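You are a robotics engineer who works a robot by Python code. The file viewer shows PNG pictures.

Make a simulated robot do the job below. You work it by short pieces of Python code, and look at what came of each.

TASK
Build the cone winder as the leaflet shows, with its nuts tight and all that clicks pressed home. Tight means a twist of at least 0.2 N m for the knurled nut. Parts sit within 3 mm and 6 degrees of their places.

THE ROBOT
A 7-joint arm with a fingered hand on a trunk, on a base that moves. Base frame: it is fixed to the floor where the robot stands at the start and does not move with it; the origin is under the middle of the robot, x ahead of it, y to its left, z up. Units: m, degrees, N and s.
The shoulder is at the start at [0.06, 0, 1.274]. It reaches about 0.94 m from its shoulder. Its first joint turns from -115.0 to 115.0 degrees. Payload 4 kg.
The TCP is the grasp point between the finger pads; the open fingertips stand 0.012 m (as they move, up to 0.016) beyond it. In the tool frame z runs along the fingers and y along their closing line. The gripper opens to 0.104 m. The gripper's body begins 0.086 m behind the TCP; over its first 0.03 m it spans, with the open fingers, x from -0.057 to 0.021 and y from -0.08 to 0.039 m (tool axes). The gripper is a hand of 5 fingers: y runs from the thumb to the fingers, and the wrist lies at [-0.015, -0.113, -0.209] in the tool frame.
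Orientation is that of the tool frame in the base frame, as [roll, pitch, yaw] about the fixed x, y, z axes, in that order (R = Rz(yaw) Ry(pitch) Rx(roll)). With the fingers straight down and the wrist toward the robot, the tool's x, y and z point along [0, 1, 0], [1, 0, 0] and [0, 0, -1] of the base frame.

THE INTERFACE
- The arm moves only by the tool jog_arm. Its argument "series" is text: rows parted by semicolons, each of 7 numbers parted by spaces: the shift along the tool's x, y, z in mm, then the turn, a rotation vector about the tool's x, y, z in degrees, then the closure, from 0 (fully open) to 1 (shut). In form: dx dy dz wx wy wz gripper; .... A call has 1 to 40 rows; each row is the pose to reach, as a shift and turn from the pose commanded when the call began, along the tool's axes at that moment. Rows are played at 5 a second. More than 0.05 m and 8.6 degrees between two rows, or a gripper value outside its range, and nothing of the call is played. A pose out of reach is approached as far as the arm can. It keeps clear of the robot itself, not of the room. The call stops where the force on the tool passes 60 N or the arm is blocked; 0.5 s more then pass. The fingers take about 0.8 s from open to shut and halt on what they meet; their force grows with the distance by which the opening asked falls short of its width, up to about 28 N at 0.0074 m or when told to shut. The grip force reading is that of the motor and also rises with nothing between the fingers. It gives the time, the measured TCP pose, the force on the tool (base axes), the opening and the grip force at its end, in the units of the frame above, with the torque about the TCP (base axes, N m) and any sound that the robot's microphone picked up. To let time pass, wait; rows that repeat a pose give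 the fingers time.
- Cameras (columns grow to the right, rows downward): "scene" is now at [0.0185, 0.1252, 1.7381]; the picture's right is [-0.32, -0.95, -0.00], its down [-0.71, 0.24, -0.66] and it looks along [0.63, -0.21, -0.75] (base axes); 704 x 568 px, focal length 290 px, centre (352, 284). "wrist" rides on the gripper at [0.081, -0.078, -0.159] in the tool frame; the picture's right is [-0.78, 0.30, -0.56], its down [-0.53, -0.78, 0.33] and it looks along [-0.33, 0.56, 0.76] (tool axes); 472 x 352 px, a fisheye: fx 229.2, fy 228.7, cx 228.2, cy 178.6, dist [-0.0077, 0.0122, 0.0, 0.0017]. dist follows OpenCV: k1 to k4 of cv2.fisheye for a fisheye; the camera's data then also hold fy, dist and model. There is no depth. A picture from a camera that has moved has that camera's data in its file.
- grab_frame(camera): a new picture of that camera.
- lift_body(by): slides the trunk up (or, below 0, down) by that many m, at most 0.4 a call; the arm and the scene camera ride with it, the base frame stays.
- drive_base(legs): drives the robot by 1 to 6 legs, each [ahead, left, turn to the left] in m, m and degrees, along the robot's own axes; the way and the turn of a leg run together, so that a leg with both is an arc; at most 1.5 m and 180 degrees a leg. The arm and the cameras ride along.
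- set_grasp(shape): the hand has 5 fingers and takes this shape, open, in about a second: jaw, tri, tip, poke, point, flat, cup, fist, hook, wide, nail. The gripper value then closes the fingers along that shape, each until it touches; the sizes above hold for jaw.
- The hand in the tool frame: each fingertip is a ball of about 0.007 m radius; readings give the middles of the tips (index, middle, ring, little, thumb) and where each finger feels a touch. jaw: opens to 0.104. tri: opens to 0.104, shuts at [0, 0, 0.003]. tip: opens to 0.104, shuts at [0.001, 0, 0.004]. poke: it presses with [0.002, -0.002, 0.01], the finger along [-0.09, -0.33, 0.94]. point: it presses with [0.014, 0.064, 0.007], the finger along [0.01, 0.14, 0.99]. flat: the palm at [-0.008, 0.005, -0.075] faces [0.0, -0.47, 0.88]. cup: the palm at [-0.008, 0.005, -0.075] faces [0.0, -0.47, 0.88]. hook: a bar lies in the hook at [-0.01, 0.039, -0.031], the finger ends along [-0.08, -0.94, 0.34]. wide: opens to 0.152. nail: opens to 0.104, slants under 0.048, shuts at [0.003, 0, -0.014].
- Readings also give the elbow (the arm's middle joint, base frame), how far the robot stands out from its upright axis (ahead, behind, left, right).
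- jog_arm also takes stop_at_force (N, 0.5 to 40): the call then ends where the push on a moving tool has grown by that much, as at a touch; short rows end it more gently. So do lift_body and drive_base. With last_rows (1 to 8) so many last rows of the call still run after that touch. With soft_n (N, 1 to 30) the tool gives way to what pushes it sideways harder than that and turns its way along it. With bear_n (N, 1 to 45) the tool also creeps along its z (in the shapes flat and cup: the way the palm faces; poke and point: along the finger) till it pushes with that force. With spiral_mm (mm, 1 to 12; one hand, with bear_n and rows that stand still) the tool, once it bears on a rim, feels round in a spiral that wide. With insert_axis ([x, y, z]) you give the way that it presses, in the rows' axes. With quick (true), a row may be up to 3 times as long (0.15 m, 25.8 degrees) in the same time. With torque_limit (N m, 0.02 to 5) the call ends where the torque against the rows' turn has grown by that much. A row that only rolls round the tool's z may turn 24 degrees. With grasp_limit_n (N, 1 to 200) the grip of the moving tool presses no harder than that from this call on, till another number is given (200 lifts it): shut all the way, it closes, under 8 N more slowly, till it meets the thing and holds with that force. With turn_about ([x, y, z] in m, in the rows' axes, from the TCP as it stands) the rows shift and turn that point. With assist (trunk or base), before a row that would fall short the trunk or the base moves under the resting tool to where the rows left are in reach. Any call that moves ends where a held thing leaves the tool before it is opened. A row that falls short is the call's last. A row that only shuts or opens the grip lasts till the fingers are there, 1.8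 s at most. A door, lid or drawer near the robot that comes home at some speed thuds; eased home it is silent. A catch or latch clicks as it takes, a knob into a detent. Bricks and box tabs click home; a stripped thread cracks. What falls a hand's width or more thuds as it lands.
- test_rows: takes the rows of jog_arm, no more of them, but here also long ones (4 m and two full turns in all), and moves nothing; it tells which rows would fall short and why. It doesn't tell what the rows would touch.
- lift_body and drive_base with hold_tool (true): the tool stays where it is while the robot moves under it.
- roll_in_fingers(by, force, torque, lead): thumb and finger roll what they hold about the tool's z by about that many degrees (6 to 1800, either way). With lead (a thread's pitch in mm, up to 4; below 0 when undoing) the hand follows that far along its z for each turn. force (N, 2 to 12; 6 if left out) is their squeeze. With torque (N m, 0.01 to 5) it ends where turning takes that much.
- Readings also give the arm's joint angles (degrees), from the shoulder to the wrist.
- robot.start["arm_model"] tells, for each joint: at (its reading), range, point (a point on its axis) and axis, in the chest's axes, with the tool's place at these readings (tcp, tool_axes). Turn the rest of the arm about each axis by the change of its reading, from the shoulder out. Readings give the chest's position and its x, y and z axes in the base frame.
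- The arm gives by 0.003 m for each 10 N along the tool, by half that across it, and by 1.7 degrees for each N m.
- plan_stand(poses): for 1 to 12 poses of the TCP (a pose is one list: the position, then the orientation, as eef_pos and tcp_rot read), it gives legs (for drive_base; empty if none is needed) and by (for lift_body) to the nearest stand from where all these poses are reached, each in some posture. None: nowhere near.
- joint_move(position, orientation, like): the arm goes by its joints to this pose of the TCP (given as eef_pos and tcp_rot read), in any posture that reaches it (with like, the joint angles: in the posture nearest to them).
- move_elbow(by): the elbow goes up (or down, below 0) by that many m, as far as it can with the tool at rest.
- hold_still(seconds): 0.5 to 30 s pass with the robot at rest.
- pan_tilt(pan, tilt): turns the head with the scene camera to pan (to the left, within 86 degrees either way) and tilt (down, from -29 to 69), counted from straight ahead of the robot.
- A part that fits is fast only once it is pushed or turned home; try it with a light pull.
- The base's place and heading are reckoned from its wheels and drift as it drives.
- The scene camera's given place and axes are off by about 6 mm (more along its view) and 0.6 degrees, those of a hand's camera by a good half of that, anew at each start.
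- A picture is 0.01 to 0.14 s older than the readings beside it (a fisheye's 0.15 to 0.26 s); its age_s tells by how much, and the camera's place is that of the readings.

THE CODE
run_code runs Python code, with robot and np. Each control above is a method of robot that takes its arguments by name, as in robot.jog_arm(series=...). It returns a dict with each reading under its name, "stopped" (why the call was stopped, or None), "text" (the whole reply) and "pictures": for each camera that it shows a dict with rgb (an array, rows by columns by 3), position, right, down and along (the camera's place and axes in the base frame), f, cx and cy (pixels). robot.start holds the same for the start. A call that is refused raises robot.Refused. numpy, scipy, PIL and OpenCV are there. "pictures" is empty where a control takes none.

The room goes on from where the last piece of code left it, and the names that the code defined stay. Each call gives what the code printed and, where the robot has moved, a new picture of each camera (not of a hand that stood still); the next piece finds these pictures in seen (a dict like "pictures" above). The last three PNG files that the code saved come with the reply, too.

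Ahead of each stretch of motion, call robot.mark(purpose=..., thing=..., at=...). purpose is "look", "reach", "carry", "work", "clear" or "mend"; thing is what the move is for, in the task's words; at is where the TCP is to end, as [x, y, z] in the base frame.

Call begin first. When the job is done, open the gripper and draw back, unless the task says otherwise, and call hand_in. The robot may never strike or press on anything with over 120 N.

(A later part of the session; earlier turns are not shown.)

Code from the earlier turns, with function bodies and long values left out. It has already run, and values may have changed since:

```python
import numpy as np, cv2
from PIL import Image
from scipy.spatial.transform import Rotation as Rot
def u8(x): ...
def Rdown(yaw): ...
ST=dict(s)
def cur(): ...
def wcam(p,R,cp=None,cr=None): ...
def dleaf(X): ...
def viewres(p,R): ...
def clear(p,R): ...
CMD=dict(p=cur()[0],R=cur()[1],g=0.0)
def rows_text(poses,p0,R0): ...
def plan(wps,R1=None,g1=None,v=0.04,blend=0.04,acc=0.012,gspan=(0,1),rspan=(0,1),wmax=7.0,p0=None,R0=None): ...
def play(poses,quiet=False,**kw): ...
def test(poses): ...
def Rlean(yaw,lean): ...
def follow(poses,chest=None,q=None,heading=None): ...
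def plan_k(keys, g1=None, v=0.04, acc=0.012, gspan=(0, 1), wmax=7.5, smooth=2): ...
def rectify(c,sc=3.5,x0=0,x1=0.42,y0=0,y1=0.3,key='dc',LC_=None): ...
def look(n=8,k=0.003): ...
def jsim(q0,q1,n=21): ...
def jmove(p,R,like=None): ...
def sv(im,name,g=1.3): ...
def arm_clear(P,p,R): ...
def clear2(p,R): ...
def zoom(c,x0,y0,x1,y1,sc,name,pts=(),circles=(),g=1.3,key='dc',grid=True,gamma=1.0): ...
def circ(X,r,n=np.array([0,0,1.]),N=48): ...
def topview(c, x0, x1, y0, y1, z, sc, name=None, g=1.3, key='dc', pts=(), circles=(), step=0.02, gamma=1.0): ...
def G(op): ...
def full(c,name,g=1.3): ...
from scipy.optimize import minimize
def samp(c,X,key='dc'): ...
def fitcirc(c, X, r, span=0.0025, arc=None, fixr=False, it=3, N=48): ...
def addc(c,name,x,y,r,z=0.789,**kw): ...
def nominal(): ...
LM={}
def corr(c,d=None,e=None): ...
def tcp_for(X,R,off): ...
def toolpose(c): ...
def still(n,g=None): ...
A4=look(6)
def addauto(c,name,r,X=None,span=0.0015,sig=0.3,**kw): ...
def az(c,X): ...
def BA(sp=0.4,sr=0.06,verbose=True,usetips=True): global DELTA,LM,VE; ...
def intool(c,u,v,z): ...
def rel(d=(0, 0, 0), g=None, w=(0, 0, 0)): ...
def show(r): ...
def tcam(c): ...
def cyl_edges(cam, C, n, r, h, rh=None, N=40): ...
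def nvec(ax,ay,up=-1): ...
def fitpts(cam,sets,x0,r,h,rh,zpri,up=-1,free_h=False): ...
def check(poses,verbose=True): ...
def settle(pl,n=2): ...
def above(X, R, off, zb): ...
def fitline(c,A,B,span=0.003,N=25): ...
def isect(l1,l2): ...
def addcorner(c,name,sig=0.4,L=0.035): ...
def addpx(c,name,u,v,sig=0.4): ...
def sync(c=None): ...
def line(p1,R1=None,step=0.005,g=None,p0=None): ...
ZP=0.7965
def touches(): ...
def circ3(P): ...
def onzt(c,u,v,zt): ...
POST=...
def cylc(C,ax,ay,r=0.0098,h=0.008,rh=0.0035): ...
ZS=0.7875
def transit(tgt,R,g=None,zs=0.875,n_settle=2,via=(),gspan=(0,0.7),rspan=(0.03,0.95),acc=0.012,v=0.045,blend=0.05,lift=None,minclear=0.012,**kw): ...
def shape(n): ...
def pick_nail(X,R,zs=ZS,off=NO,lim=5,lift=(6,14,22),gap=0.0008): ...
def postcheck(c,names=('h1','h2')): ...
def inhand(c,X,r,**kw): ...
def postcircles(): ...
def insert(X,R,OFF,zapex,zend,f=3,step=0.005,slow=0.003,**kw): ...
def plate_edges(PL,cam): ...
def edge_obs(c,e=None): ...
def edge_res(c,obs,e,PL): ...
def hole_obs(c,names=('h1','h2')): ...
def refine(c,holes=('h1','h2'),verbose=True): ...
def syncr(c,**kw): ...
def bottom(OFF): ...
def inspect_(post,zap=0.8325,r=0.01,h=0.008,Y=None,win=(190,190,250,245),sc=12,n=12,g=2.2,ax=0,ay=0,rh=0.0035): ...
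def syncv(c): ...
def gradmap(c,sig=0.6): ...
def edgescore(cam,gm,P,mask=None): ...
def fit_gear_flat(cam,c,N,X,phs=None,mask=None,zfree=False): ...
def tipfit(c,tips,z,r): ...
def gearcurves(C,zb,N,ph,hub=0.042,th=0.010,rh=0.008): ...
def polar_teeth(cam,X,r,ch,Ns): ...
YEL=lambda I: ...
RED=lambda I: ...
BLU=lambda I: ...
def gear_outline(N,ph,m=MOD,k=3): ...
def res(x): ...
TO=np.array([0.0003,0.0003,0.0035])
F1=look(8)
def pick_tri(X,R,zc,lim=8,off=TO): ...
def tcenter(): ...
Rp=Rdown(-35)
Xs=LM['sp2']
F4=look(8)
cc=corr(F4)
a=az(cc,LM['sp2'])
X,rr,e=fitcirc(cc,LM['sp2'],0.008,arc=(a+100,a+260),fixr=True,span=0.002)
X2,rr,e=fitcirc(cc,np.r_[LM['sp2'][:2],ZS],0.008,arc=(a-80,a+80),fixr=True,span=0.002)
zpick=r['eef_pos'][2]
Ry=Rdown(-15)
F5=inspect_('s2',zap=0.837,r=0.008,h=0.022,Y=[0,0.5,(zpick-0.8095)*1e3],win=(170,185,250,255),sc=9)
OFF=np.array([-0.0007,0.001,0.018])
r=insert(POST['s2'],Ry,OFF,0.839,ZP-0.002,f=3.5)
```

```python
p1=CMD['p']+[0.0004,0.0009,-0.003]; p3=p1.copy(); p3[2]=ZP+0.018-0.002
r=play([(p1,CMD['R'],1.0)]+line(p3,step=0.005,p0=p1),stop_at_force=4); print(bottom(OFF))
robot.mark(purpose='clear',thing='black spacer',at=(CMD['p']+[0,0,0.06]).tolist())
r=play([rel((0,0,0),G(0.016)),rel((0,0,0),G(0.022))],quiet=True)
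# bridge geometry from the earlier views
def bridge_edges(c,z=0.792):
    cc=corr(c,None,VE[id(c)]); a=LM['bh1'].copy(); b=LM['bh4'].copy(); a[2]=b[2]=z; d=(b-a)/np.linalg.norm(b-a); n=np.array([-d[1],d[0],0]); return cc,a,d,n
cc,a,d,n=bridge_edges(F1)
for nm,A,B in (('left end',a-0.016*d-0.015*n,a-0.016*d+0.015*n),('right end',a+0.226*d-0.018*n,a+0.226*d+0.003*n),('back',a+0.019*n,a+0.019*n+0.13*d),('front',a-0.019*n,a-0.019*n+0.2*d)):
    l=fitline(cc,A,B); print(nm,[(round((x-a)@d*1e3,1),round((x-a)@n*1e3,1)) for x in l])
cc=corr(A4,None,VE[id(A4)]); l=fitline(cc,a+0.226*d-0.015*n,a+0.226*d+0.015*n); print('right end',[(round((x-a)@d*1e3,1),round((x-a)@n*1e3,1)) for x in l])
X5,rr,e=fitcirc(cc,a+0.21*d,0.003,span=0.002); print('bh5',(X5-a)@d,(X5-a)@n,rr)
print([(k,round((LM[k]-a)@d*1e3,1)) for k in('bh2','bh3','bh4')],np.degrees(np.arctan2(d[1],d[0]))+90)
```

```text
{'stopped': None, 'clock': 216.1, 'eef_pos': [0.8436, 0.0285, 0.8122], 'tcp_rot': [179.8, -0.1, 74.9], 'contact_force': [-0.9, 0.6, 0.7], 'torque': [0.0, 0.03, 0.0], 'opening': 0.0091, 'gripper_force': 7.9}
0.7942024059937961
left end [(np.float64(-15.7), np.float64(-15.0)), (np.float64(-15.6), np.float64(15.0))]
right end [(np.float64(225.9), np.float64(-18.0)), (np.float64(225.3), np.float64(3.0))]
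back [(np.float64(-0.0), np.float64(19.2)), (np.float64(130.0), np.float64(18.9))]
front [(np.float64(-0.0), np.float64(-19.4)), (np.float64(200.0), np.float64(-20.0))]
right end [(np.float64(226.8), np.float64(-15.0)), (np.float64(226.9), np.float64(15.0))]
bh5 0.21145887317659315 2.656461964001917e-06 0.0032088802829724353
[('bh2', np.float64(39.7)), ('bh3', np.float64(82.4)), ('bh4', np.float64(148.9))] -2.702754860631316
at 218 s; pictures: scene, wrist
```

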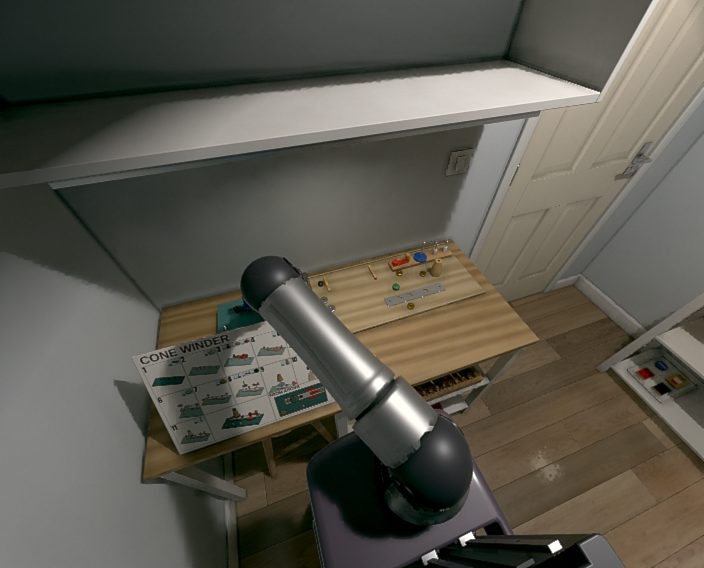

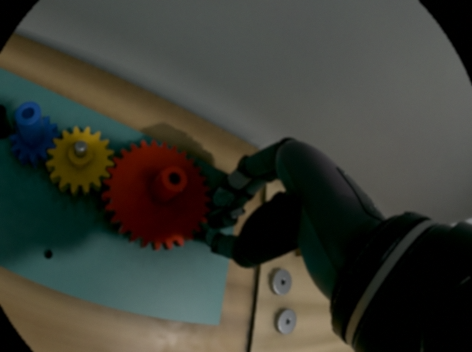

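```python
Xc=a+0.1063*d-0.0002*n; Rp=Rdown(-2.7); BO=np.array([0.002,-0.0005,-0.0074])
sync()
r=play(plan([CMD['p']+[0,0,0.06],[0.81,-0.06,0.885]],Rdown(-12),blend=0.025,rspan=(0.5,1)),quiet=True)
robot.mark(purpose='reach',thing='bridge',at=above(Xc,Rp,BO,ZS).tolist())
shape('nail'); sync()
r=transit(above(Xc,Rp,BO,ZS+0.025),Rp,G(0.046),zs=0.86,blend=0.04); print(r['fingertips'])
G1=look(8); cc=corr(G1)
hs=[fitcirc(cc,a+t*d,r_,span=0.002) for t,r_ in ((0,0.003),(0.0397,0.0094),(0.0824,0.0094))]; print([(((h[0]-a)@d*1e3).round(1),((h[0]-a)@n*1e3).round(1),round(h[1]*1e3,1)) for h in hs])
p,R=toolpose(G1); tips=p+np.array(r['fingertips'])@R.T
zoom(cc,60,110,300,310,5,'a.png',circles=[circ(h[0],h[1]) for h in hs],pts=[Xc],gamma=0.8,g=1.1);
```

```text
rows 12 leaflet clear 0.079 ik err 0.0000 q [ 61.  77.  37.  73. -22.  12. -38.]
{'stopped': None, 'clock': 224.5, 'eef_pos': [0.6906, -0.3981, 0.8052], 'tcp_rot': [-179.9, 0.1, 87.5], 'contact_force': [-0.5, -0.6, 0.2], 'torque': [0.0, -0.01, -0.03], 'opening': 0.0445, 'gripper_force': 0.1}
[60.5, 76.5, 36.2, 73.4, -20.9, 11.9, -39.1]
[[0.0006, 0.0298, -0.0145], [-0.0091, -0.0039, -0.0475], [-0.0262, -0.0064, -0.0554], [-0.0357, -0.0081, -0.0621], [0.0007, -0.0305, -0.0142]]
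[(np.float64(-1.9), np.float64(0.6), np.float64(3.5)), (np.float64(38.4), np.float64(0.3), np.float64(9.6)), (np.float64(80.8), np.float64(0.1), np.float64(9.5))]
at 224 s; pictures: scene, wrist, a.png
```

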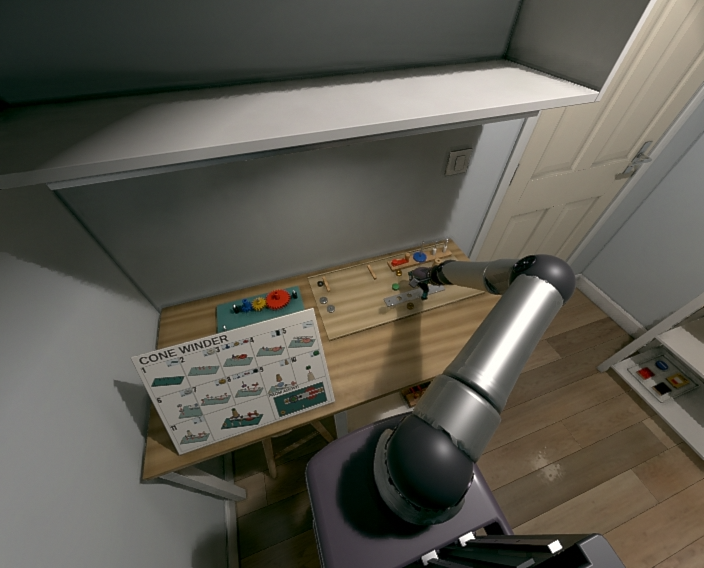

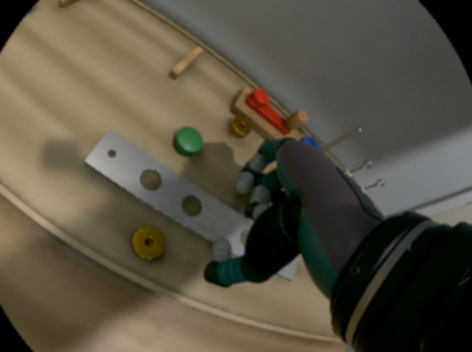

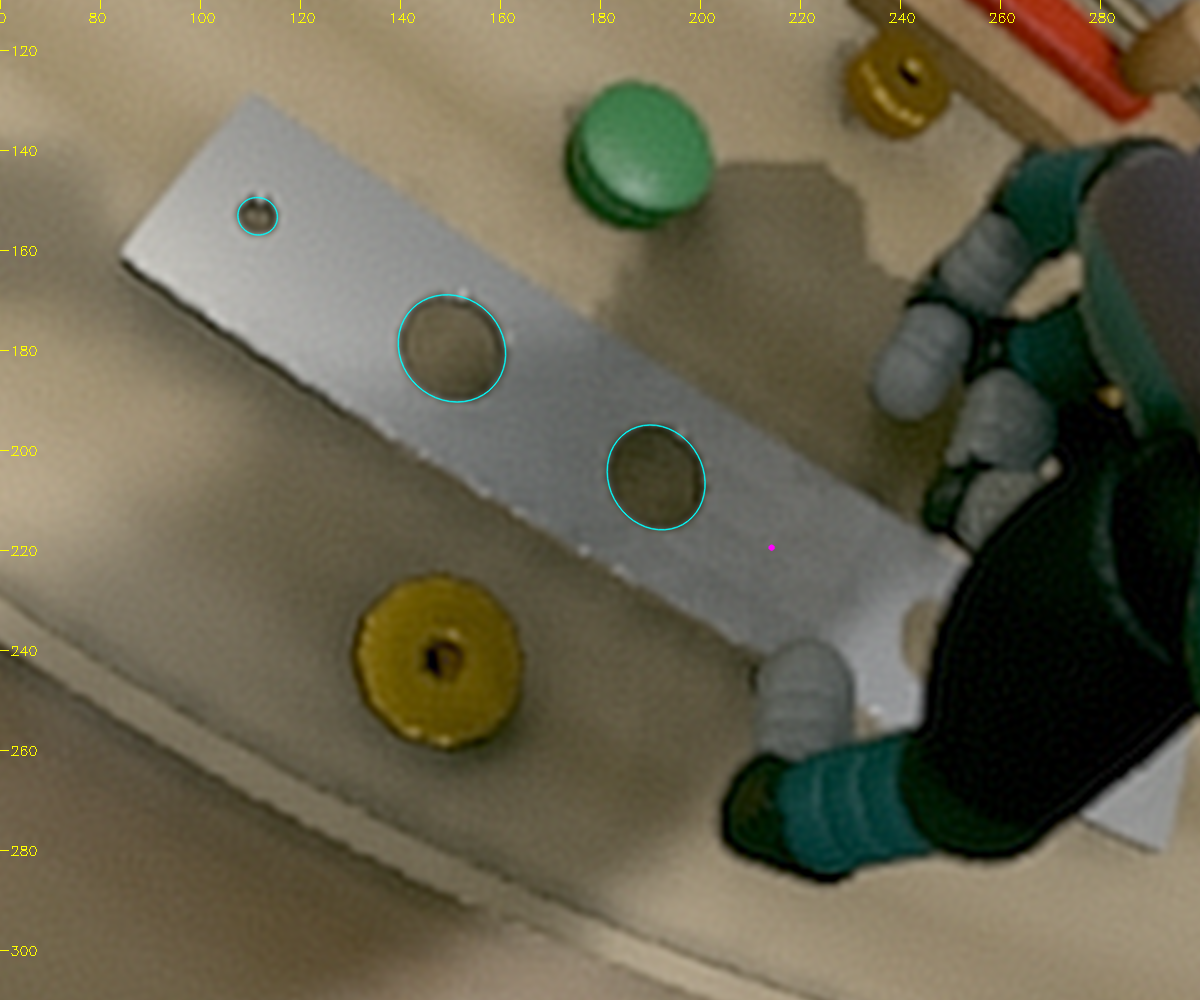

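```python
sync(G1); BO=np.array([0.0012,-0.0003,-0.0074]); Xc2=Xc-0.0016*d+0.0003*n
r=pick_nail(Xc2,Rp,off=BO,lim=8,lift=None)
G2=look(4); zpick=r['eef_pos'][2]
robot.mark(purpose='carry',thing='bridge',at=[0.851,0.131,0.811])
r=play(settle([rel((0,0,-k)) for k in (2,5,9,12)],3)); show(r)
G3=look(8)
Image.fromarray(np.hstack([zoom(tcam(c),70,110,330,300,3,None,gamma=0.8,g=1.2) for c in (G2,G3)])).save('a.png')
```

```text
[0.6922, -0.3945, 0.7818] [-1.2, -0.1, 1.5] [[0.0055, 0.0262, -0.0065], None, None, None, None] None
{'stopped': None, 'clock': 227.7, 'eef_pos': [0.6916, -0.3961, 0.7808], 'tcp_rot': [-179.9, 0.1, 87.5], 'contact_force': [-0.5, -0.8, 2.8], 'torque': [0.01, 0.03, 0.02], 'opening': 0.0331, 'gripper_force': 7.8}
mean force: [0.12, -0.27, 1.95]
fingertips: [[0.002, 0.0225, -0.0142], [-0.0093, -0.0043, -0.0514], [-0.0249, -0.0071, -0.0599], [-0.036, -0.007, -0.0661], [0.0013, -0.0264, -0.0147]]
touch: [[-0.0003, 0.0176, -0.0107], -, -, -, [-0.0015, -0.0207, -0.0098]]
joint angles: [59.8, 79.9, 35.9, 71.4, -21.4, 10.7, -39.9]
{'stopped': None, 'clock': 229.2, 'eef_pos': [0.6926, -0.3944, 0.7926], 'tcp_rot': [-179.9, 0.0, 87.5], 'contact_force': [0.4, 0.2, -1.6], 'torque': [-0.02, 0.01, 0.01], 'opening': 0.0313, 'gripper_force': 7.9}
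mean force: [0.01, 0.1, -1.15]
fingertips: [[0.002, 0.0225, -0.0142], [-0.009, -0.0034, -0.058], [-0.0249, -0.0034, -0.066], [-0.0372, -0.005, -0.071], [0.0005, -0.0261, -0.0141]]
touch: [[-0.0015, 0.0175, -0.0088], -, -, -, [-0.0019, -0.0209, -0.0068]]
joint angles: [59.9, 78.2, 35.9, 72.6, -21.0, 11.0, -39.3]
at 229 s; pictures: scene, wrist, a.png
```

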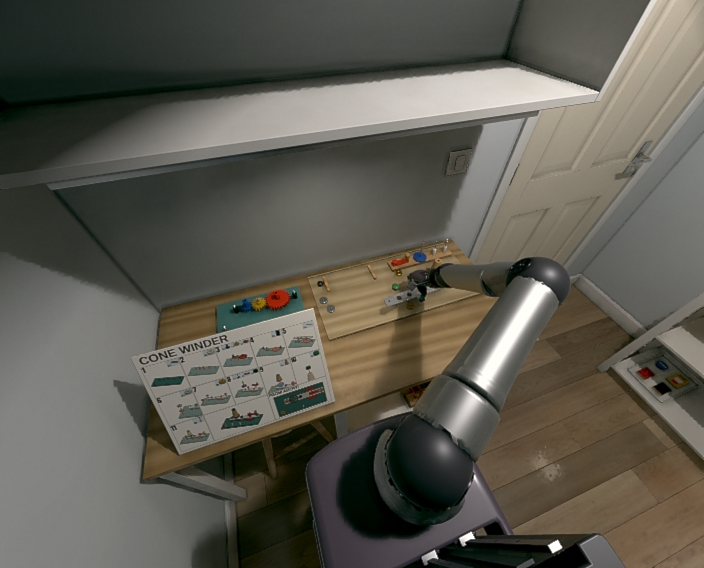

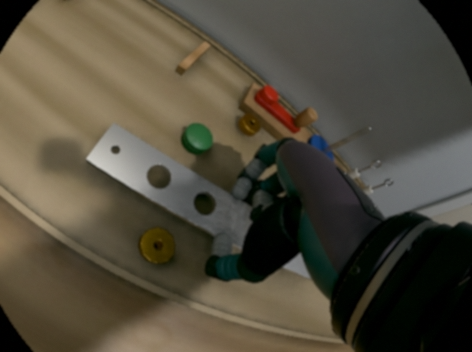

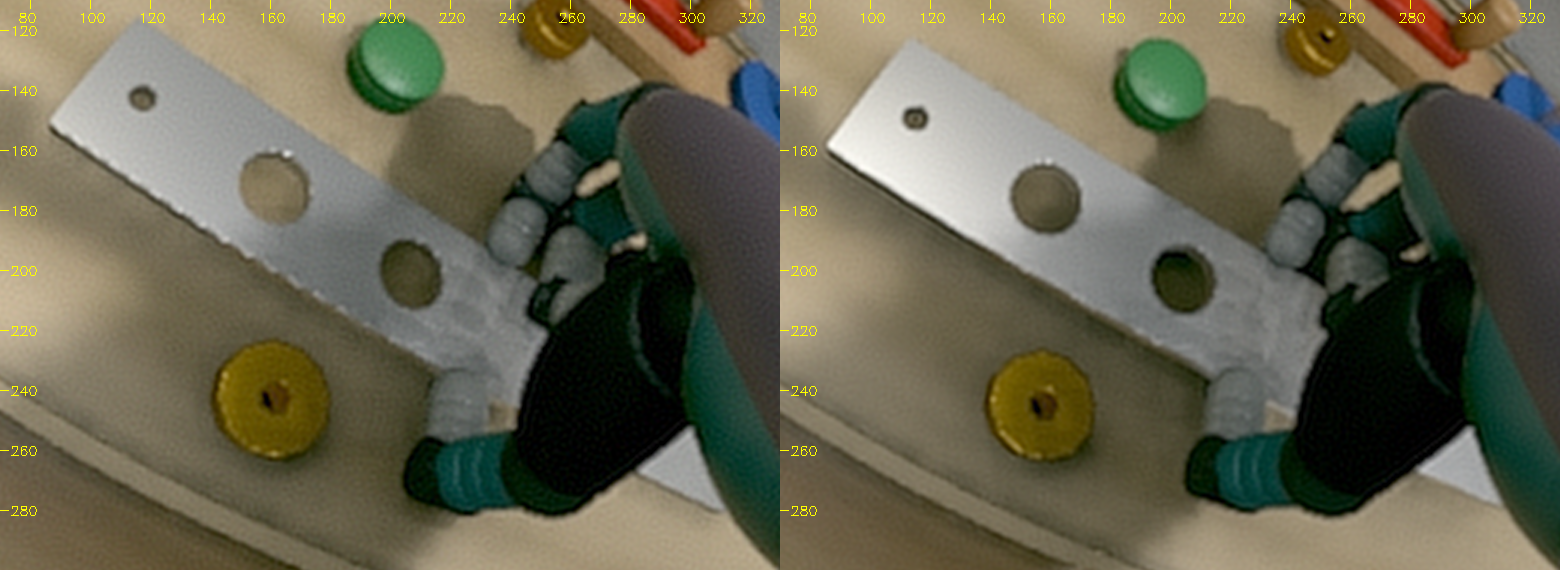

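```python
def bridge_pts(x):
    # x: tool x,y,z (mm) of the point 106 mm from the left hole, on the top face; yaw, pitch, roll (deg)
    Rb=Rot.from_euler('zyx',x[3:6],degrees=True).as_matrix(); o=np.array(x[:3])*1e-3
    f=lambda P:o+np.asarray(P)@Rb.T
    cs=[f(circ([0.106-t,0,0],r_,N=36)) for t,r_ in ((0,0.0032),(0.040,0.0095),(0.0823,0.0095))]
    t=np.linspace(0,1,30)[:,None]; A=np.array([0.1217,0.01925,0]);B=np.array([0.1217,-0.01925,0]); u=np.array([-0.105,0,0])
    out=f(np.vstack([A+u*(1-t),A+(B-A)*t[1:-1:2],B+u*t])); return cs+[out]
def fit_bridge(c,x0,prior=(1e3,1e3,1.5,1e3,1e3,3)):
    cam=tcam(c); x=np.array(x0,float)
    for sig in (2.0,1.0,0.6):
        gm=gradmap(c,sig)
        f=lambda x:-np.concatenate([edgescore(cam,gm,P)[1:-1] for P in bridge_pts(x)]).mean()*100+(((x-x0)/np.array(prior))**2).sum()*0.5
        o=minimize(f,x,method='Nelder-Mead',options=dict(initial_simplex=x+np.r_[np.zeros((1,6)),np.diag([1,1,1,0.6,1,1.5])*sig],xatol=.02,fatol=1e-3,maxfev=3000)); x=o.x
    return x,o.fun
xa,fa=fit_bridge(G2,[1,-1,-11.2,0,0,0],prior=(1e3,1e3,0.5,1e3,0.3,0.5)); xb,fb=fit_bridge(G3,[1,-1,-9,0,-4,0]); print(xa,fa,xb,fb)
Image.fromarray(np.hstack([zoom(tcam(c),70,110,270,270,3.8,None,gamma=0.8,g=1.2,circles=bridge_pts(x)) for c,x in ((G2,xa),(G3,xb))])).save('a.png')
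```

```text
[  0.5781  -1.3758 -11.5176  -0.1085   0.132   -0.216 ] -135.70900047600261 [ 0.7315 -1.8994 -9.7469 -0.6272 -3.8082 -3.5509] -167.34309197318234
at 229 s; pictures: a.png
```

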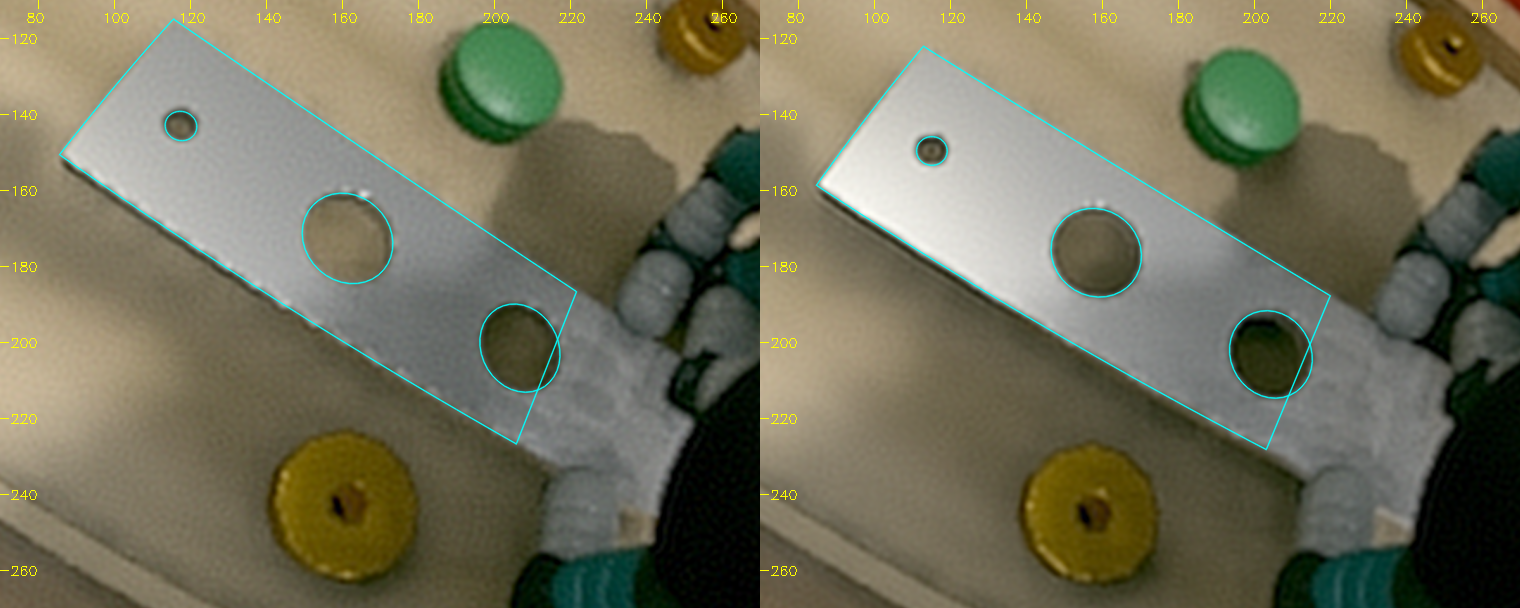

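```python
robot.mark(purpose='mend',thing='bridge',at=(CMD['p']+[0,0.0024,-0.012]).tolist())
sync(); CMD['R']=Rp; z0=CMD['p'][2]-0.7815
r=play([rel((0,0,z0*1e3*k)) for k in (0.3,0.6,0.8)]+[rel((0,0,z0*1e3*0.85),G(0.044))]+[rel((2.4,-0.6,z0*1e3*0.85),G(0.045)),rel((2.4,-0.6,z0*1e3),G(0.045))]); 
r=play(still(2)+still(4,1.0),bear_n=3,grasp_limit_n=6); show(r); CMD['R']=Rp
robot.mark(purpose='carry',thing='bridge',at=[0.851,0.131,0.811])
r=play(settle([rel((0,0,-k)) for k in (2,5,9,14,19,22)],3)); show(r)
G4=look(8); xb,fb=fit_bridge(G4,[-1.5,-1,-9.8,0,0,0]); print(xb,fb)
zoom(tcam(G4),70,100,330,300,5,'a.png',gamma=0.8,g=1.2,circles=bridge_pts(xb));
```

```text
{'stopped': None, 'clock': 231.4, 'eef_pos': [0.6914, -0.3927, 0.7812], 'tcp_rot': [-179.9, 0.1, 87.4], 'contact_force': [0.6, -0.8, 0.1], 'torque': [0.02, -0.03, -0.02], 'opening': 0.044, 'gripper_force': 0.1}
{'stopped': None, 'clock': 233.6, 'eef_pos': [0.6905, -0.394, 0.7813], 'tcp_rot': [179.9, 0.0, 87.5], 'contact_force': [-0.7, -1.8, 4.0], 'torque': [0.01, -0.03, 0.01], 'opening': 0.0333, 'gripper_force': 6.6}
mean force: [-0.15, -0.44, 2.45]
fingertips: [[0.0017, 0.0228, -0.0142], [-0.0088, -0.0043, -0.056], [-0.0254, -0.0074, -0.0627], [-0.0352, -0.0056, -0.0678], [0.0024, -0.0259, -0.0154]]
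touch: [[0.0025, 0.0177, -0.0099], -, -, -, [0.0006, -0.0195, -0.0098]]
joint angles: [59.8, 79.7, 35.8, 71.9, -21.3, 10.2, -39.8]
{'stopped': None, 'clock': 235.7, 'eef_pos': [0.6919, -0.3929, 0.8014], 'tcp_rot': [-180.0, 0.0, 87.5], 'contact_force': [0.0, 0.3, -0.9], 'torque': [0.01, -0.03, 0.01], 'opening': 0.032, 'gripper_force': 5.7}
mean force: [0.23, -0.14, -1.26]
fingertips: [[0.0025, 0.0231, -0.0131], [-0.009, -0.0022, -0.058], [-0.0248, -0.0056, -0.0654], [-0.037, -0.0058, -0.0708], [0.0021, -0.0255, -0.0138]]
touch: [[-0.002, 0.0183, -0.0084], -, -, -, [-0.0013, -0.0201, -0.007]]
joint angles: [60.0, 76.7, 35.8, 73.7, -20.7, 11.1, -38.9]
[-0.0273 -1.4308 -9.4866 -0.1621 -4.6859  0.5629] -145.75127823154963
at 236 s; pictures: scene, wrist, a.png
```

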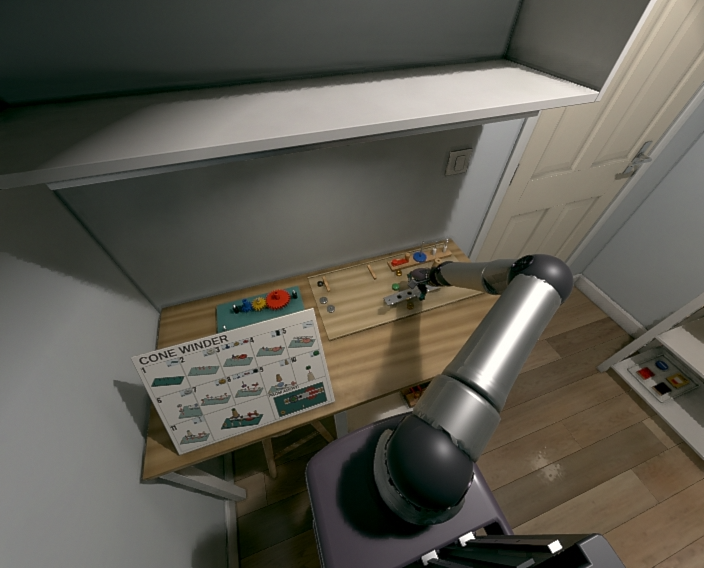

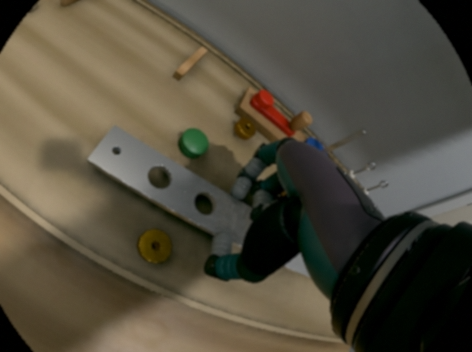

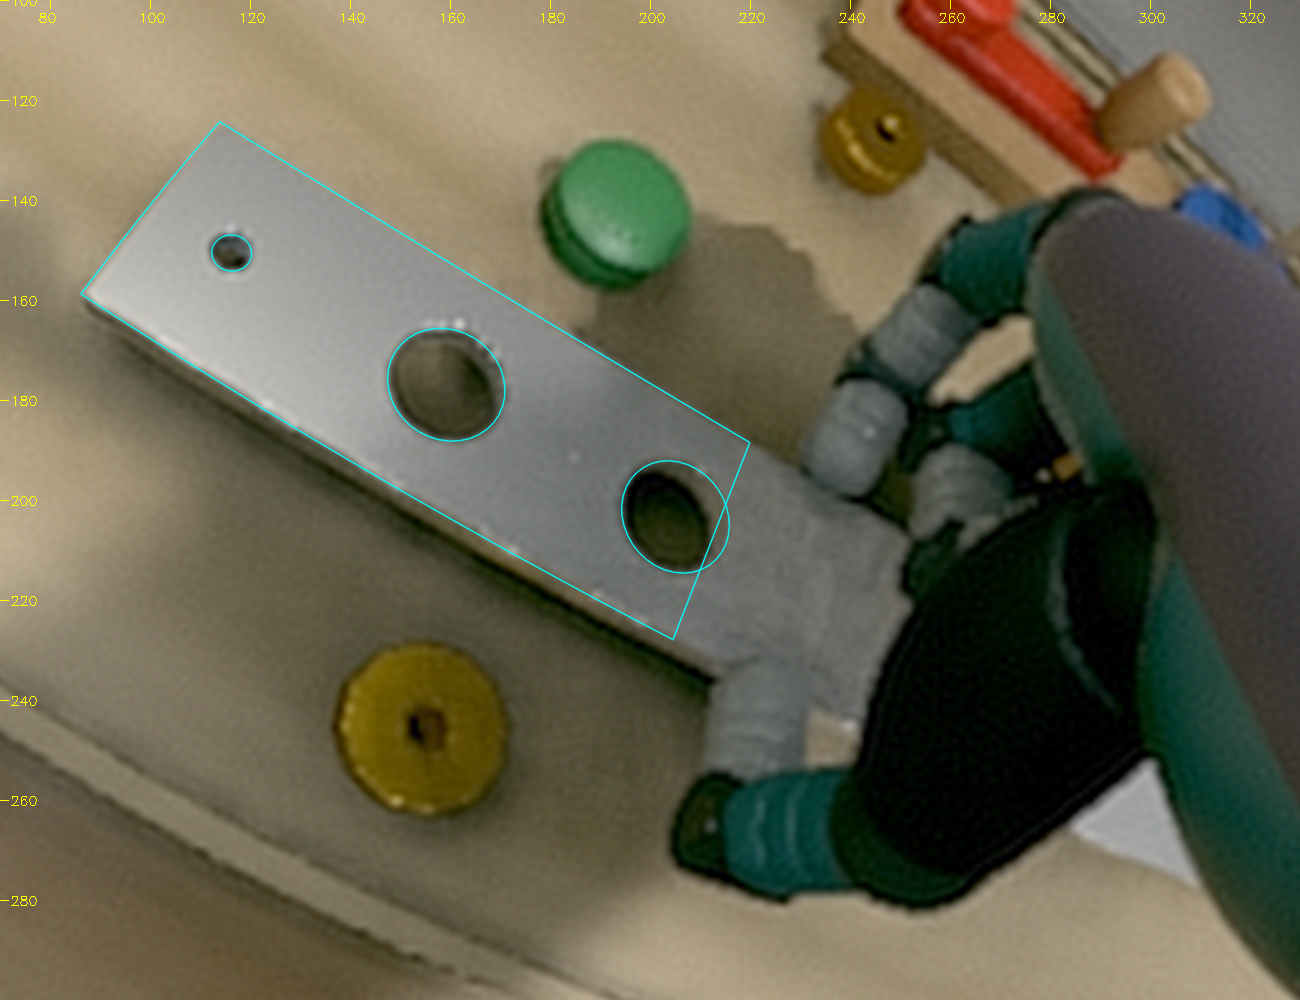

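```python
def Rb_(x): return Rot.from_euler('zyx',x[3:6],degrees=True).as_matrix()
PSI=np.degrees(np.arctan2(*(POST['s1']-POST['s2'])[::-1]))-90; print(PSI)
sync(G4); Rl=Rdown(PSI)@Rb_([0,0,0,xb[3],xb[4],0]).T
pl=plan([CMD['p']+[0.003,0.01,0.06],[0.80,-0.16,0.868]],Rl,v=0.03,acc=0.005,blend=0.04,rspan=(0,0.4)); check(pl)
r=play(settle(pl)); show(r)
G5=look(8); xb2,fb=fit_bridge(G5,xb); print(xb2,fb)
zoom(tcam(G5),70,100,330,300,5,'a.png',gamma=0.8,g=1.2,circles=bridge_pts(xb2));
```

```text
-4.22998742024707
rows 15 leaflet clear 0.127 ik err 0.0000 q [ 23.  62.  17.  81.  -6.   4. -11.]
{'stopped': None, 'clock': 239.6, 'eef_pos': [0.7995, -0.1601, 0.869], 'tcp_rot': [-179.9, -4.6, 85.8], 'contact_force': [-0.6, 0.9, -1.3], 'torque': [0.0, 0.02, 0.01], 'opening': 0.0322, 'gripper_force': 6.1}
mean force: [0.18, -0.16, -1.18]
fingertips: [[0.0028, 0.023, -0.0142], [-0.009, -0.0022, -0.058], [-0.025, -0.0037, -0.0657], [-0.037, -0.0058, -0.0708], [0.0002, -0.0267, -0.0134]]
touch: [[-0.0024, 0.0187, -0.0086], -, -, -, [-0.0032, -0.0191, -0.0068]]
joint angles: [23.7, 61.6, 17.6, 81.2, -6.0, 3.8, -11.7]
[ 0.0028 -1.9431 -9.3145 -1.4066 -7.0316 -1.8783] -142.25089818304238
at 240 s; pictures: scene, wrist, a.png
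```

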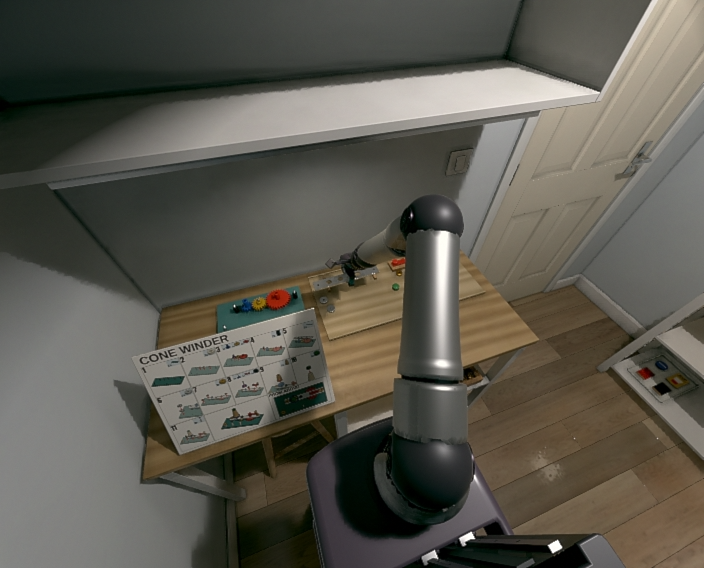

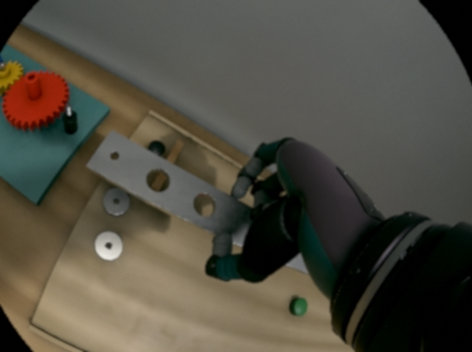

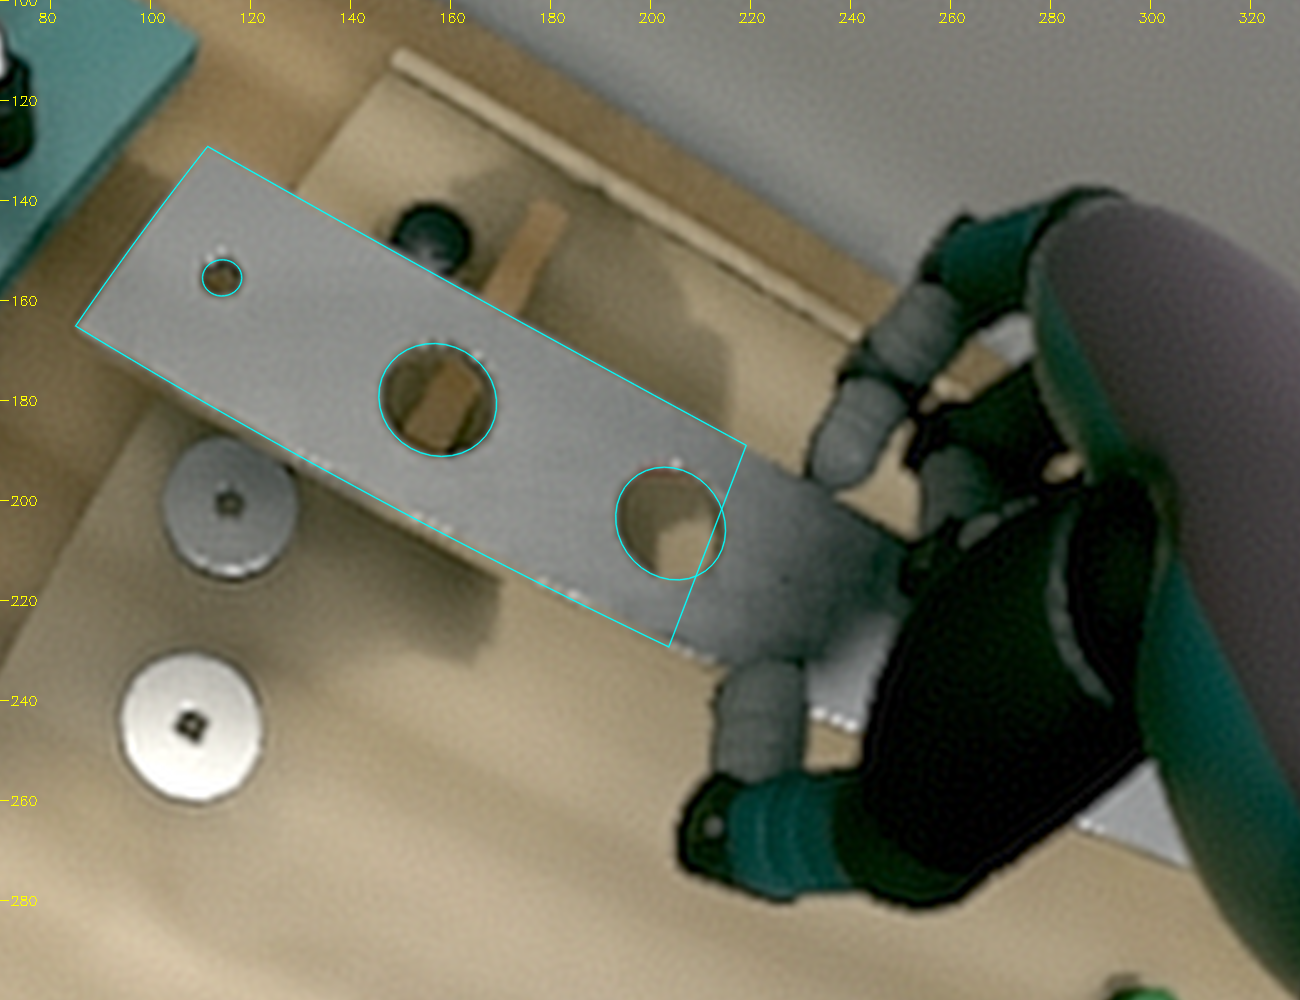

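```python
import inspect
c=look(10); G6=c
x,fv=fit_bridge(c,xb2); print(x.round(2),fv)
cam=tcam(c)
Image.fromarray(zoom(cam,0,0,472,352,3,None,circles=bridge_pts(x),g=1.5,gamma=0.8)).save('a.png')
sc=robot.grab_frame(camera='scene')['pictures']['scene']; Image.fromarray(sc['rgb']).resize((1408,1136),Image.LANCZOS).save('b.png')
print(ST['touch'],ST['opening'],ST['fingertips'],ST['gripper_force'])
```

```text
[-0.04 -1.85 -9.13 -1.53 -6.91 -2.49] -142.37504974574696
[[-0.0024, 0.0187, -0.0086], None, None, None, [-0.0032, -0.0191, -0.0068]] 0.0322 [[0.0028, 0.023, -0.0142], [-0.009, -0.0022, -0.058], [-0.025, -0.0037, -0.0657], [-0.037, -0.0058, -0.0708], [0.0002, -0.0267, -0.0134]] 6.1
at 240 s; pictures: a.png, b.png
```

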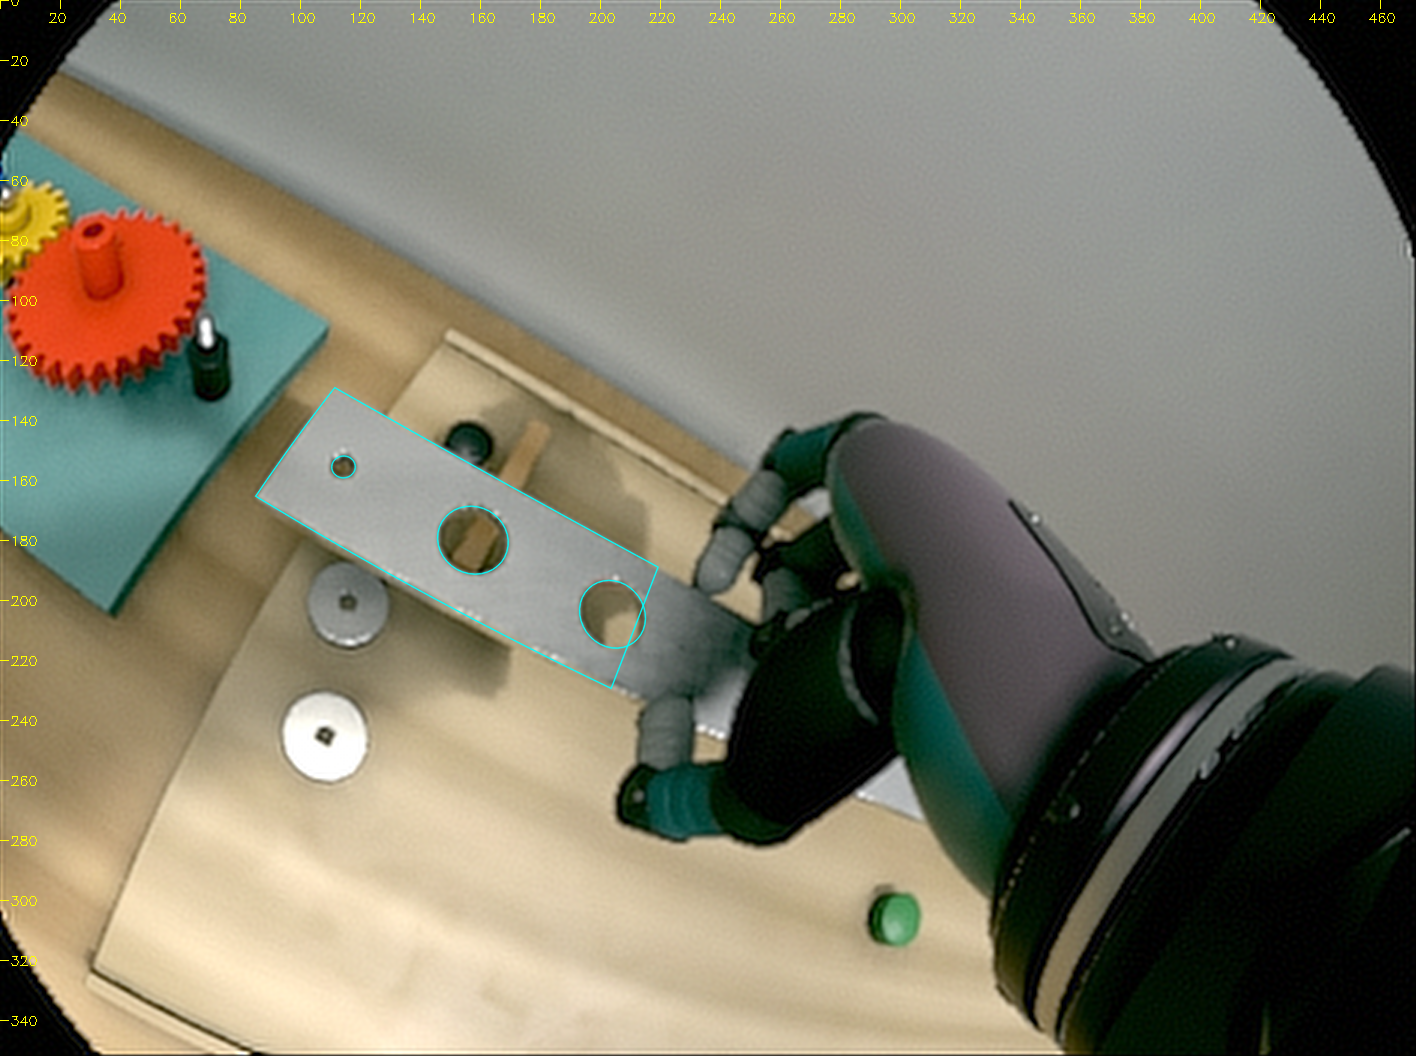

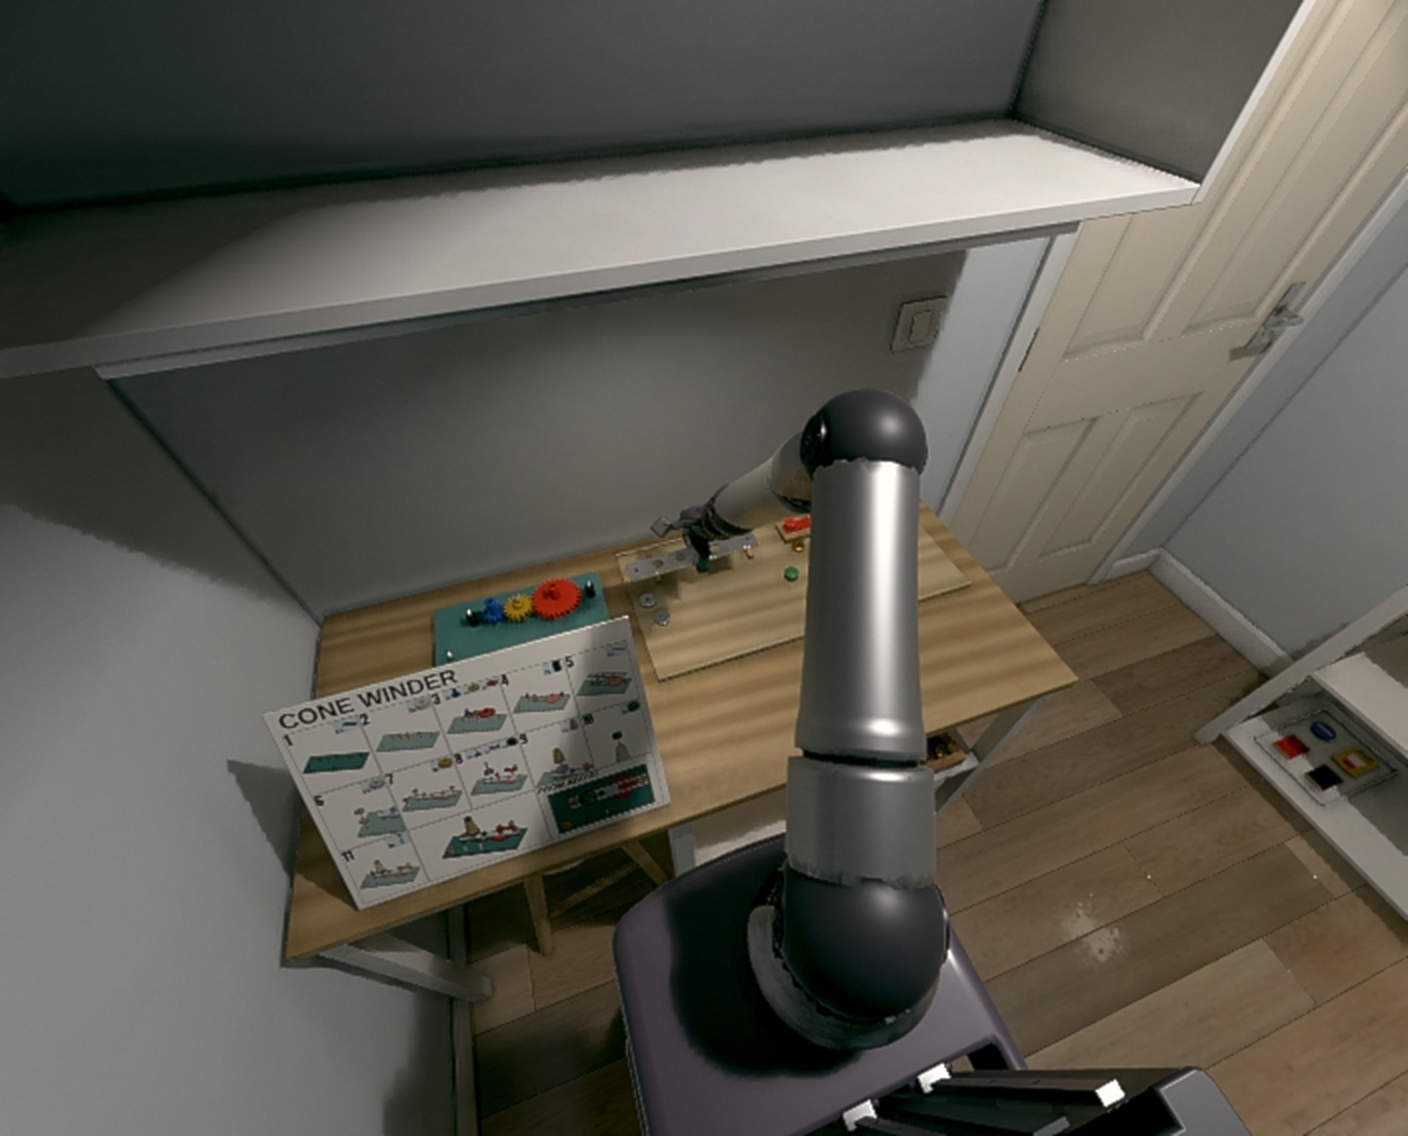

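```python
xb2=(xb2+x)/2
u_=(POST['s2']-POST['s1']); print(np.linalg.norm(u_)); u_/=np.linalg.norm(u_)
BC=(POST['s1']+POST['s2'])/2+u_*0.0005
def bridge_pose(xb,ztop,dxy=(0,0)):
    R=Rdown(PSI)@Rb_(xb).T; return np.r_[BC+np.array(dxy),ztop]-R@(np.array(xb[:3])*1e-3),R
tgt,R=bridge_pose(xb2,0.866); print(tgt,Rot.from_matrix(R).as_euler('xyz',degrees=True))
pl=plan([[0.83,-0.08,0.874],[tgt[0],tgt[1]-0.03,0.872],tgt],R,v=0.025,acc=0.005,blend=0.05,rspan=(0,0.4)); print(check(pl)); print(test(pl))
robot.mark(purpose='carry',thing='bridge',at=[float(v) for v in bridge_pose(xb2,0.823)[0]])
r=play(settle(pl,3)); show(r)
c=look(10); G7=c; cc=refine(c)
x,fv=fit_bridge(c,xb2); print(x.round(2),fv)
p,R=c['tp']
Image.fromarray(zoom(cc,0,0,472,352,3,None,circles=[p+v@R.T for v in bridge_pts(x)]+postcircles(),g=1.5,gamma=0.8)).save('a.png')
```

```text
0.21035199216032216
[0.8527 0.1329 0.8568] [-177.8174   -6.9696   84.3036]
rows 17 leaflet clear 0.067 ik err 0.0001 q [-24.  69. -12.  64.   8.  13.  20.]
(np.float64(0.06697701977612176), np.float64(7.171729970097132e-05))
every row is in reach
fingertips at the last pose, as now bent (base frame): [[0.874, 0.132, 0.871], [0.849, 0.116, 0.914], [0.846, 0.1, 0.919], [0.844, 0.087, 0.923], [0.825, 0.134, 0.872]]
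{'stopped': None, 'clock': 244.2, 'eef_pos': [0.8495, 0.1345, 0.8562], 'tcp_rot': [-178.0, -6.8, 84.6], 'contact_force': [-0.9, -1.2, -1.3], 'torque': [-0.03, -0.02, -0.01], 'opening': 0.0321, 'gripper_force': 6.3}
mean force: [0.06, -0.04, -1.25]
fingertips: [[0.0018, 0.023, -0.014], [-0.009, -0.0022, -0.058], [-0.025, -0.0037, -0.0657], [-0.037, -0.0058, -0.0708], [0.0021, -0.0246, -0.0153]]
touch: [[-0.0019, 0.0192, -0.0087], -, -, -, [-0.002, -0.0193, -0.0066]]
joint angles: [-24.4, 68.2, -11.6, 65.5, 8.4, 12.0, 19.9]
refine [ 4 47  2 15] 2 [ 0.06  1.04  0.32 -0.27  0.07  0.04] rms 0.15 tcp shift [-0.1  0.3  0.5]
[ 0.09 -0.23 -8.39 -0.06 -8.12  0.86] -139.66546429770585
at 244 s; pictures: scene, wrist, a.png
```

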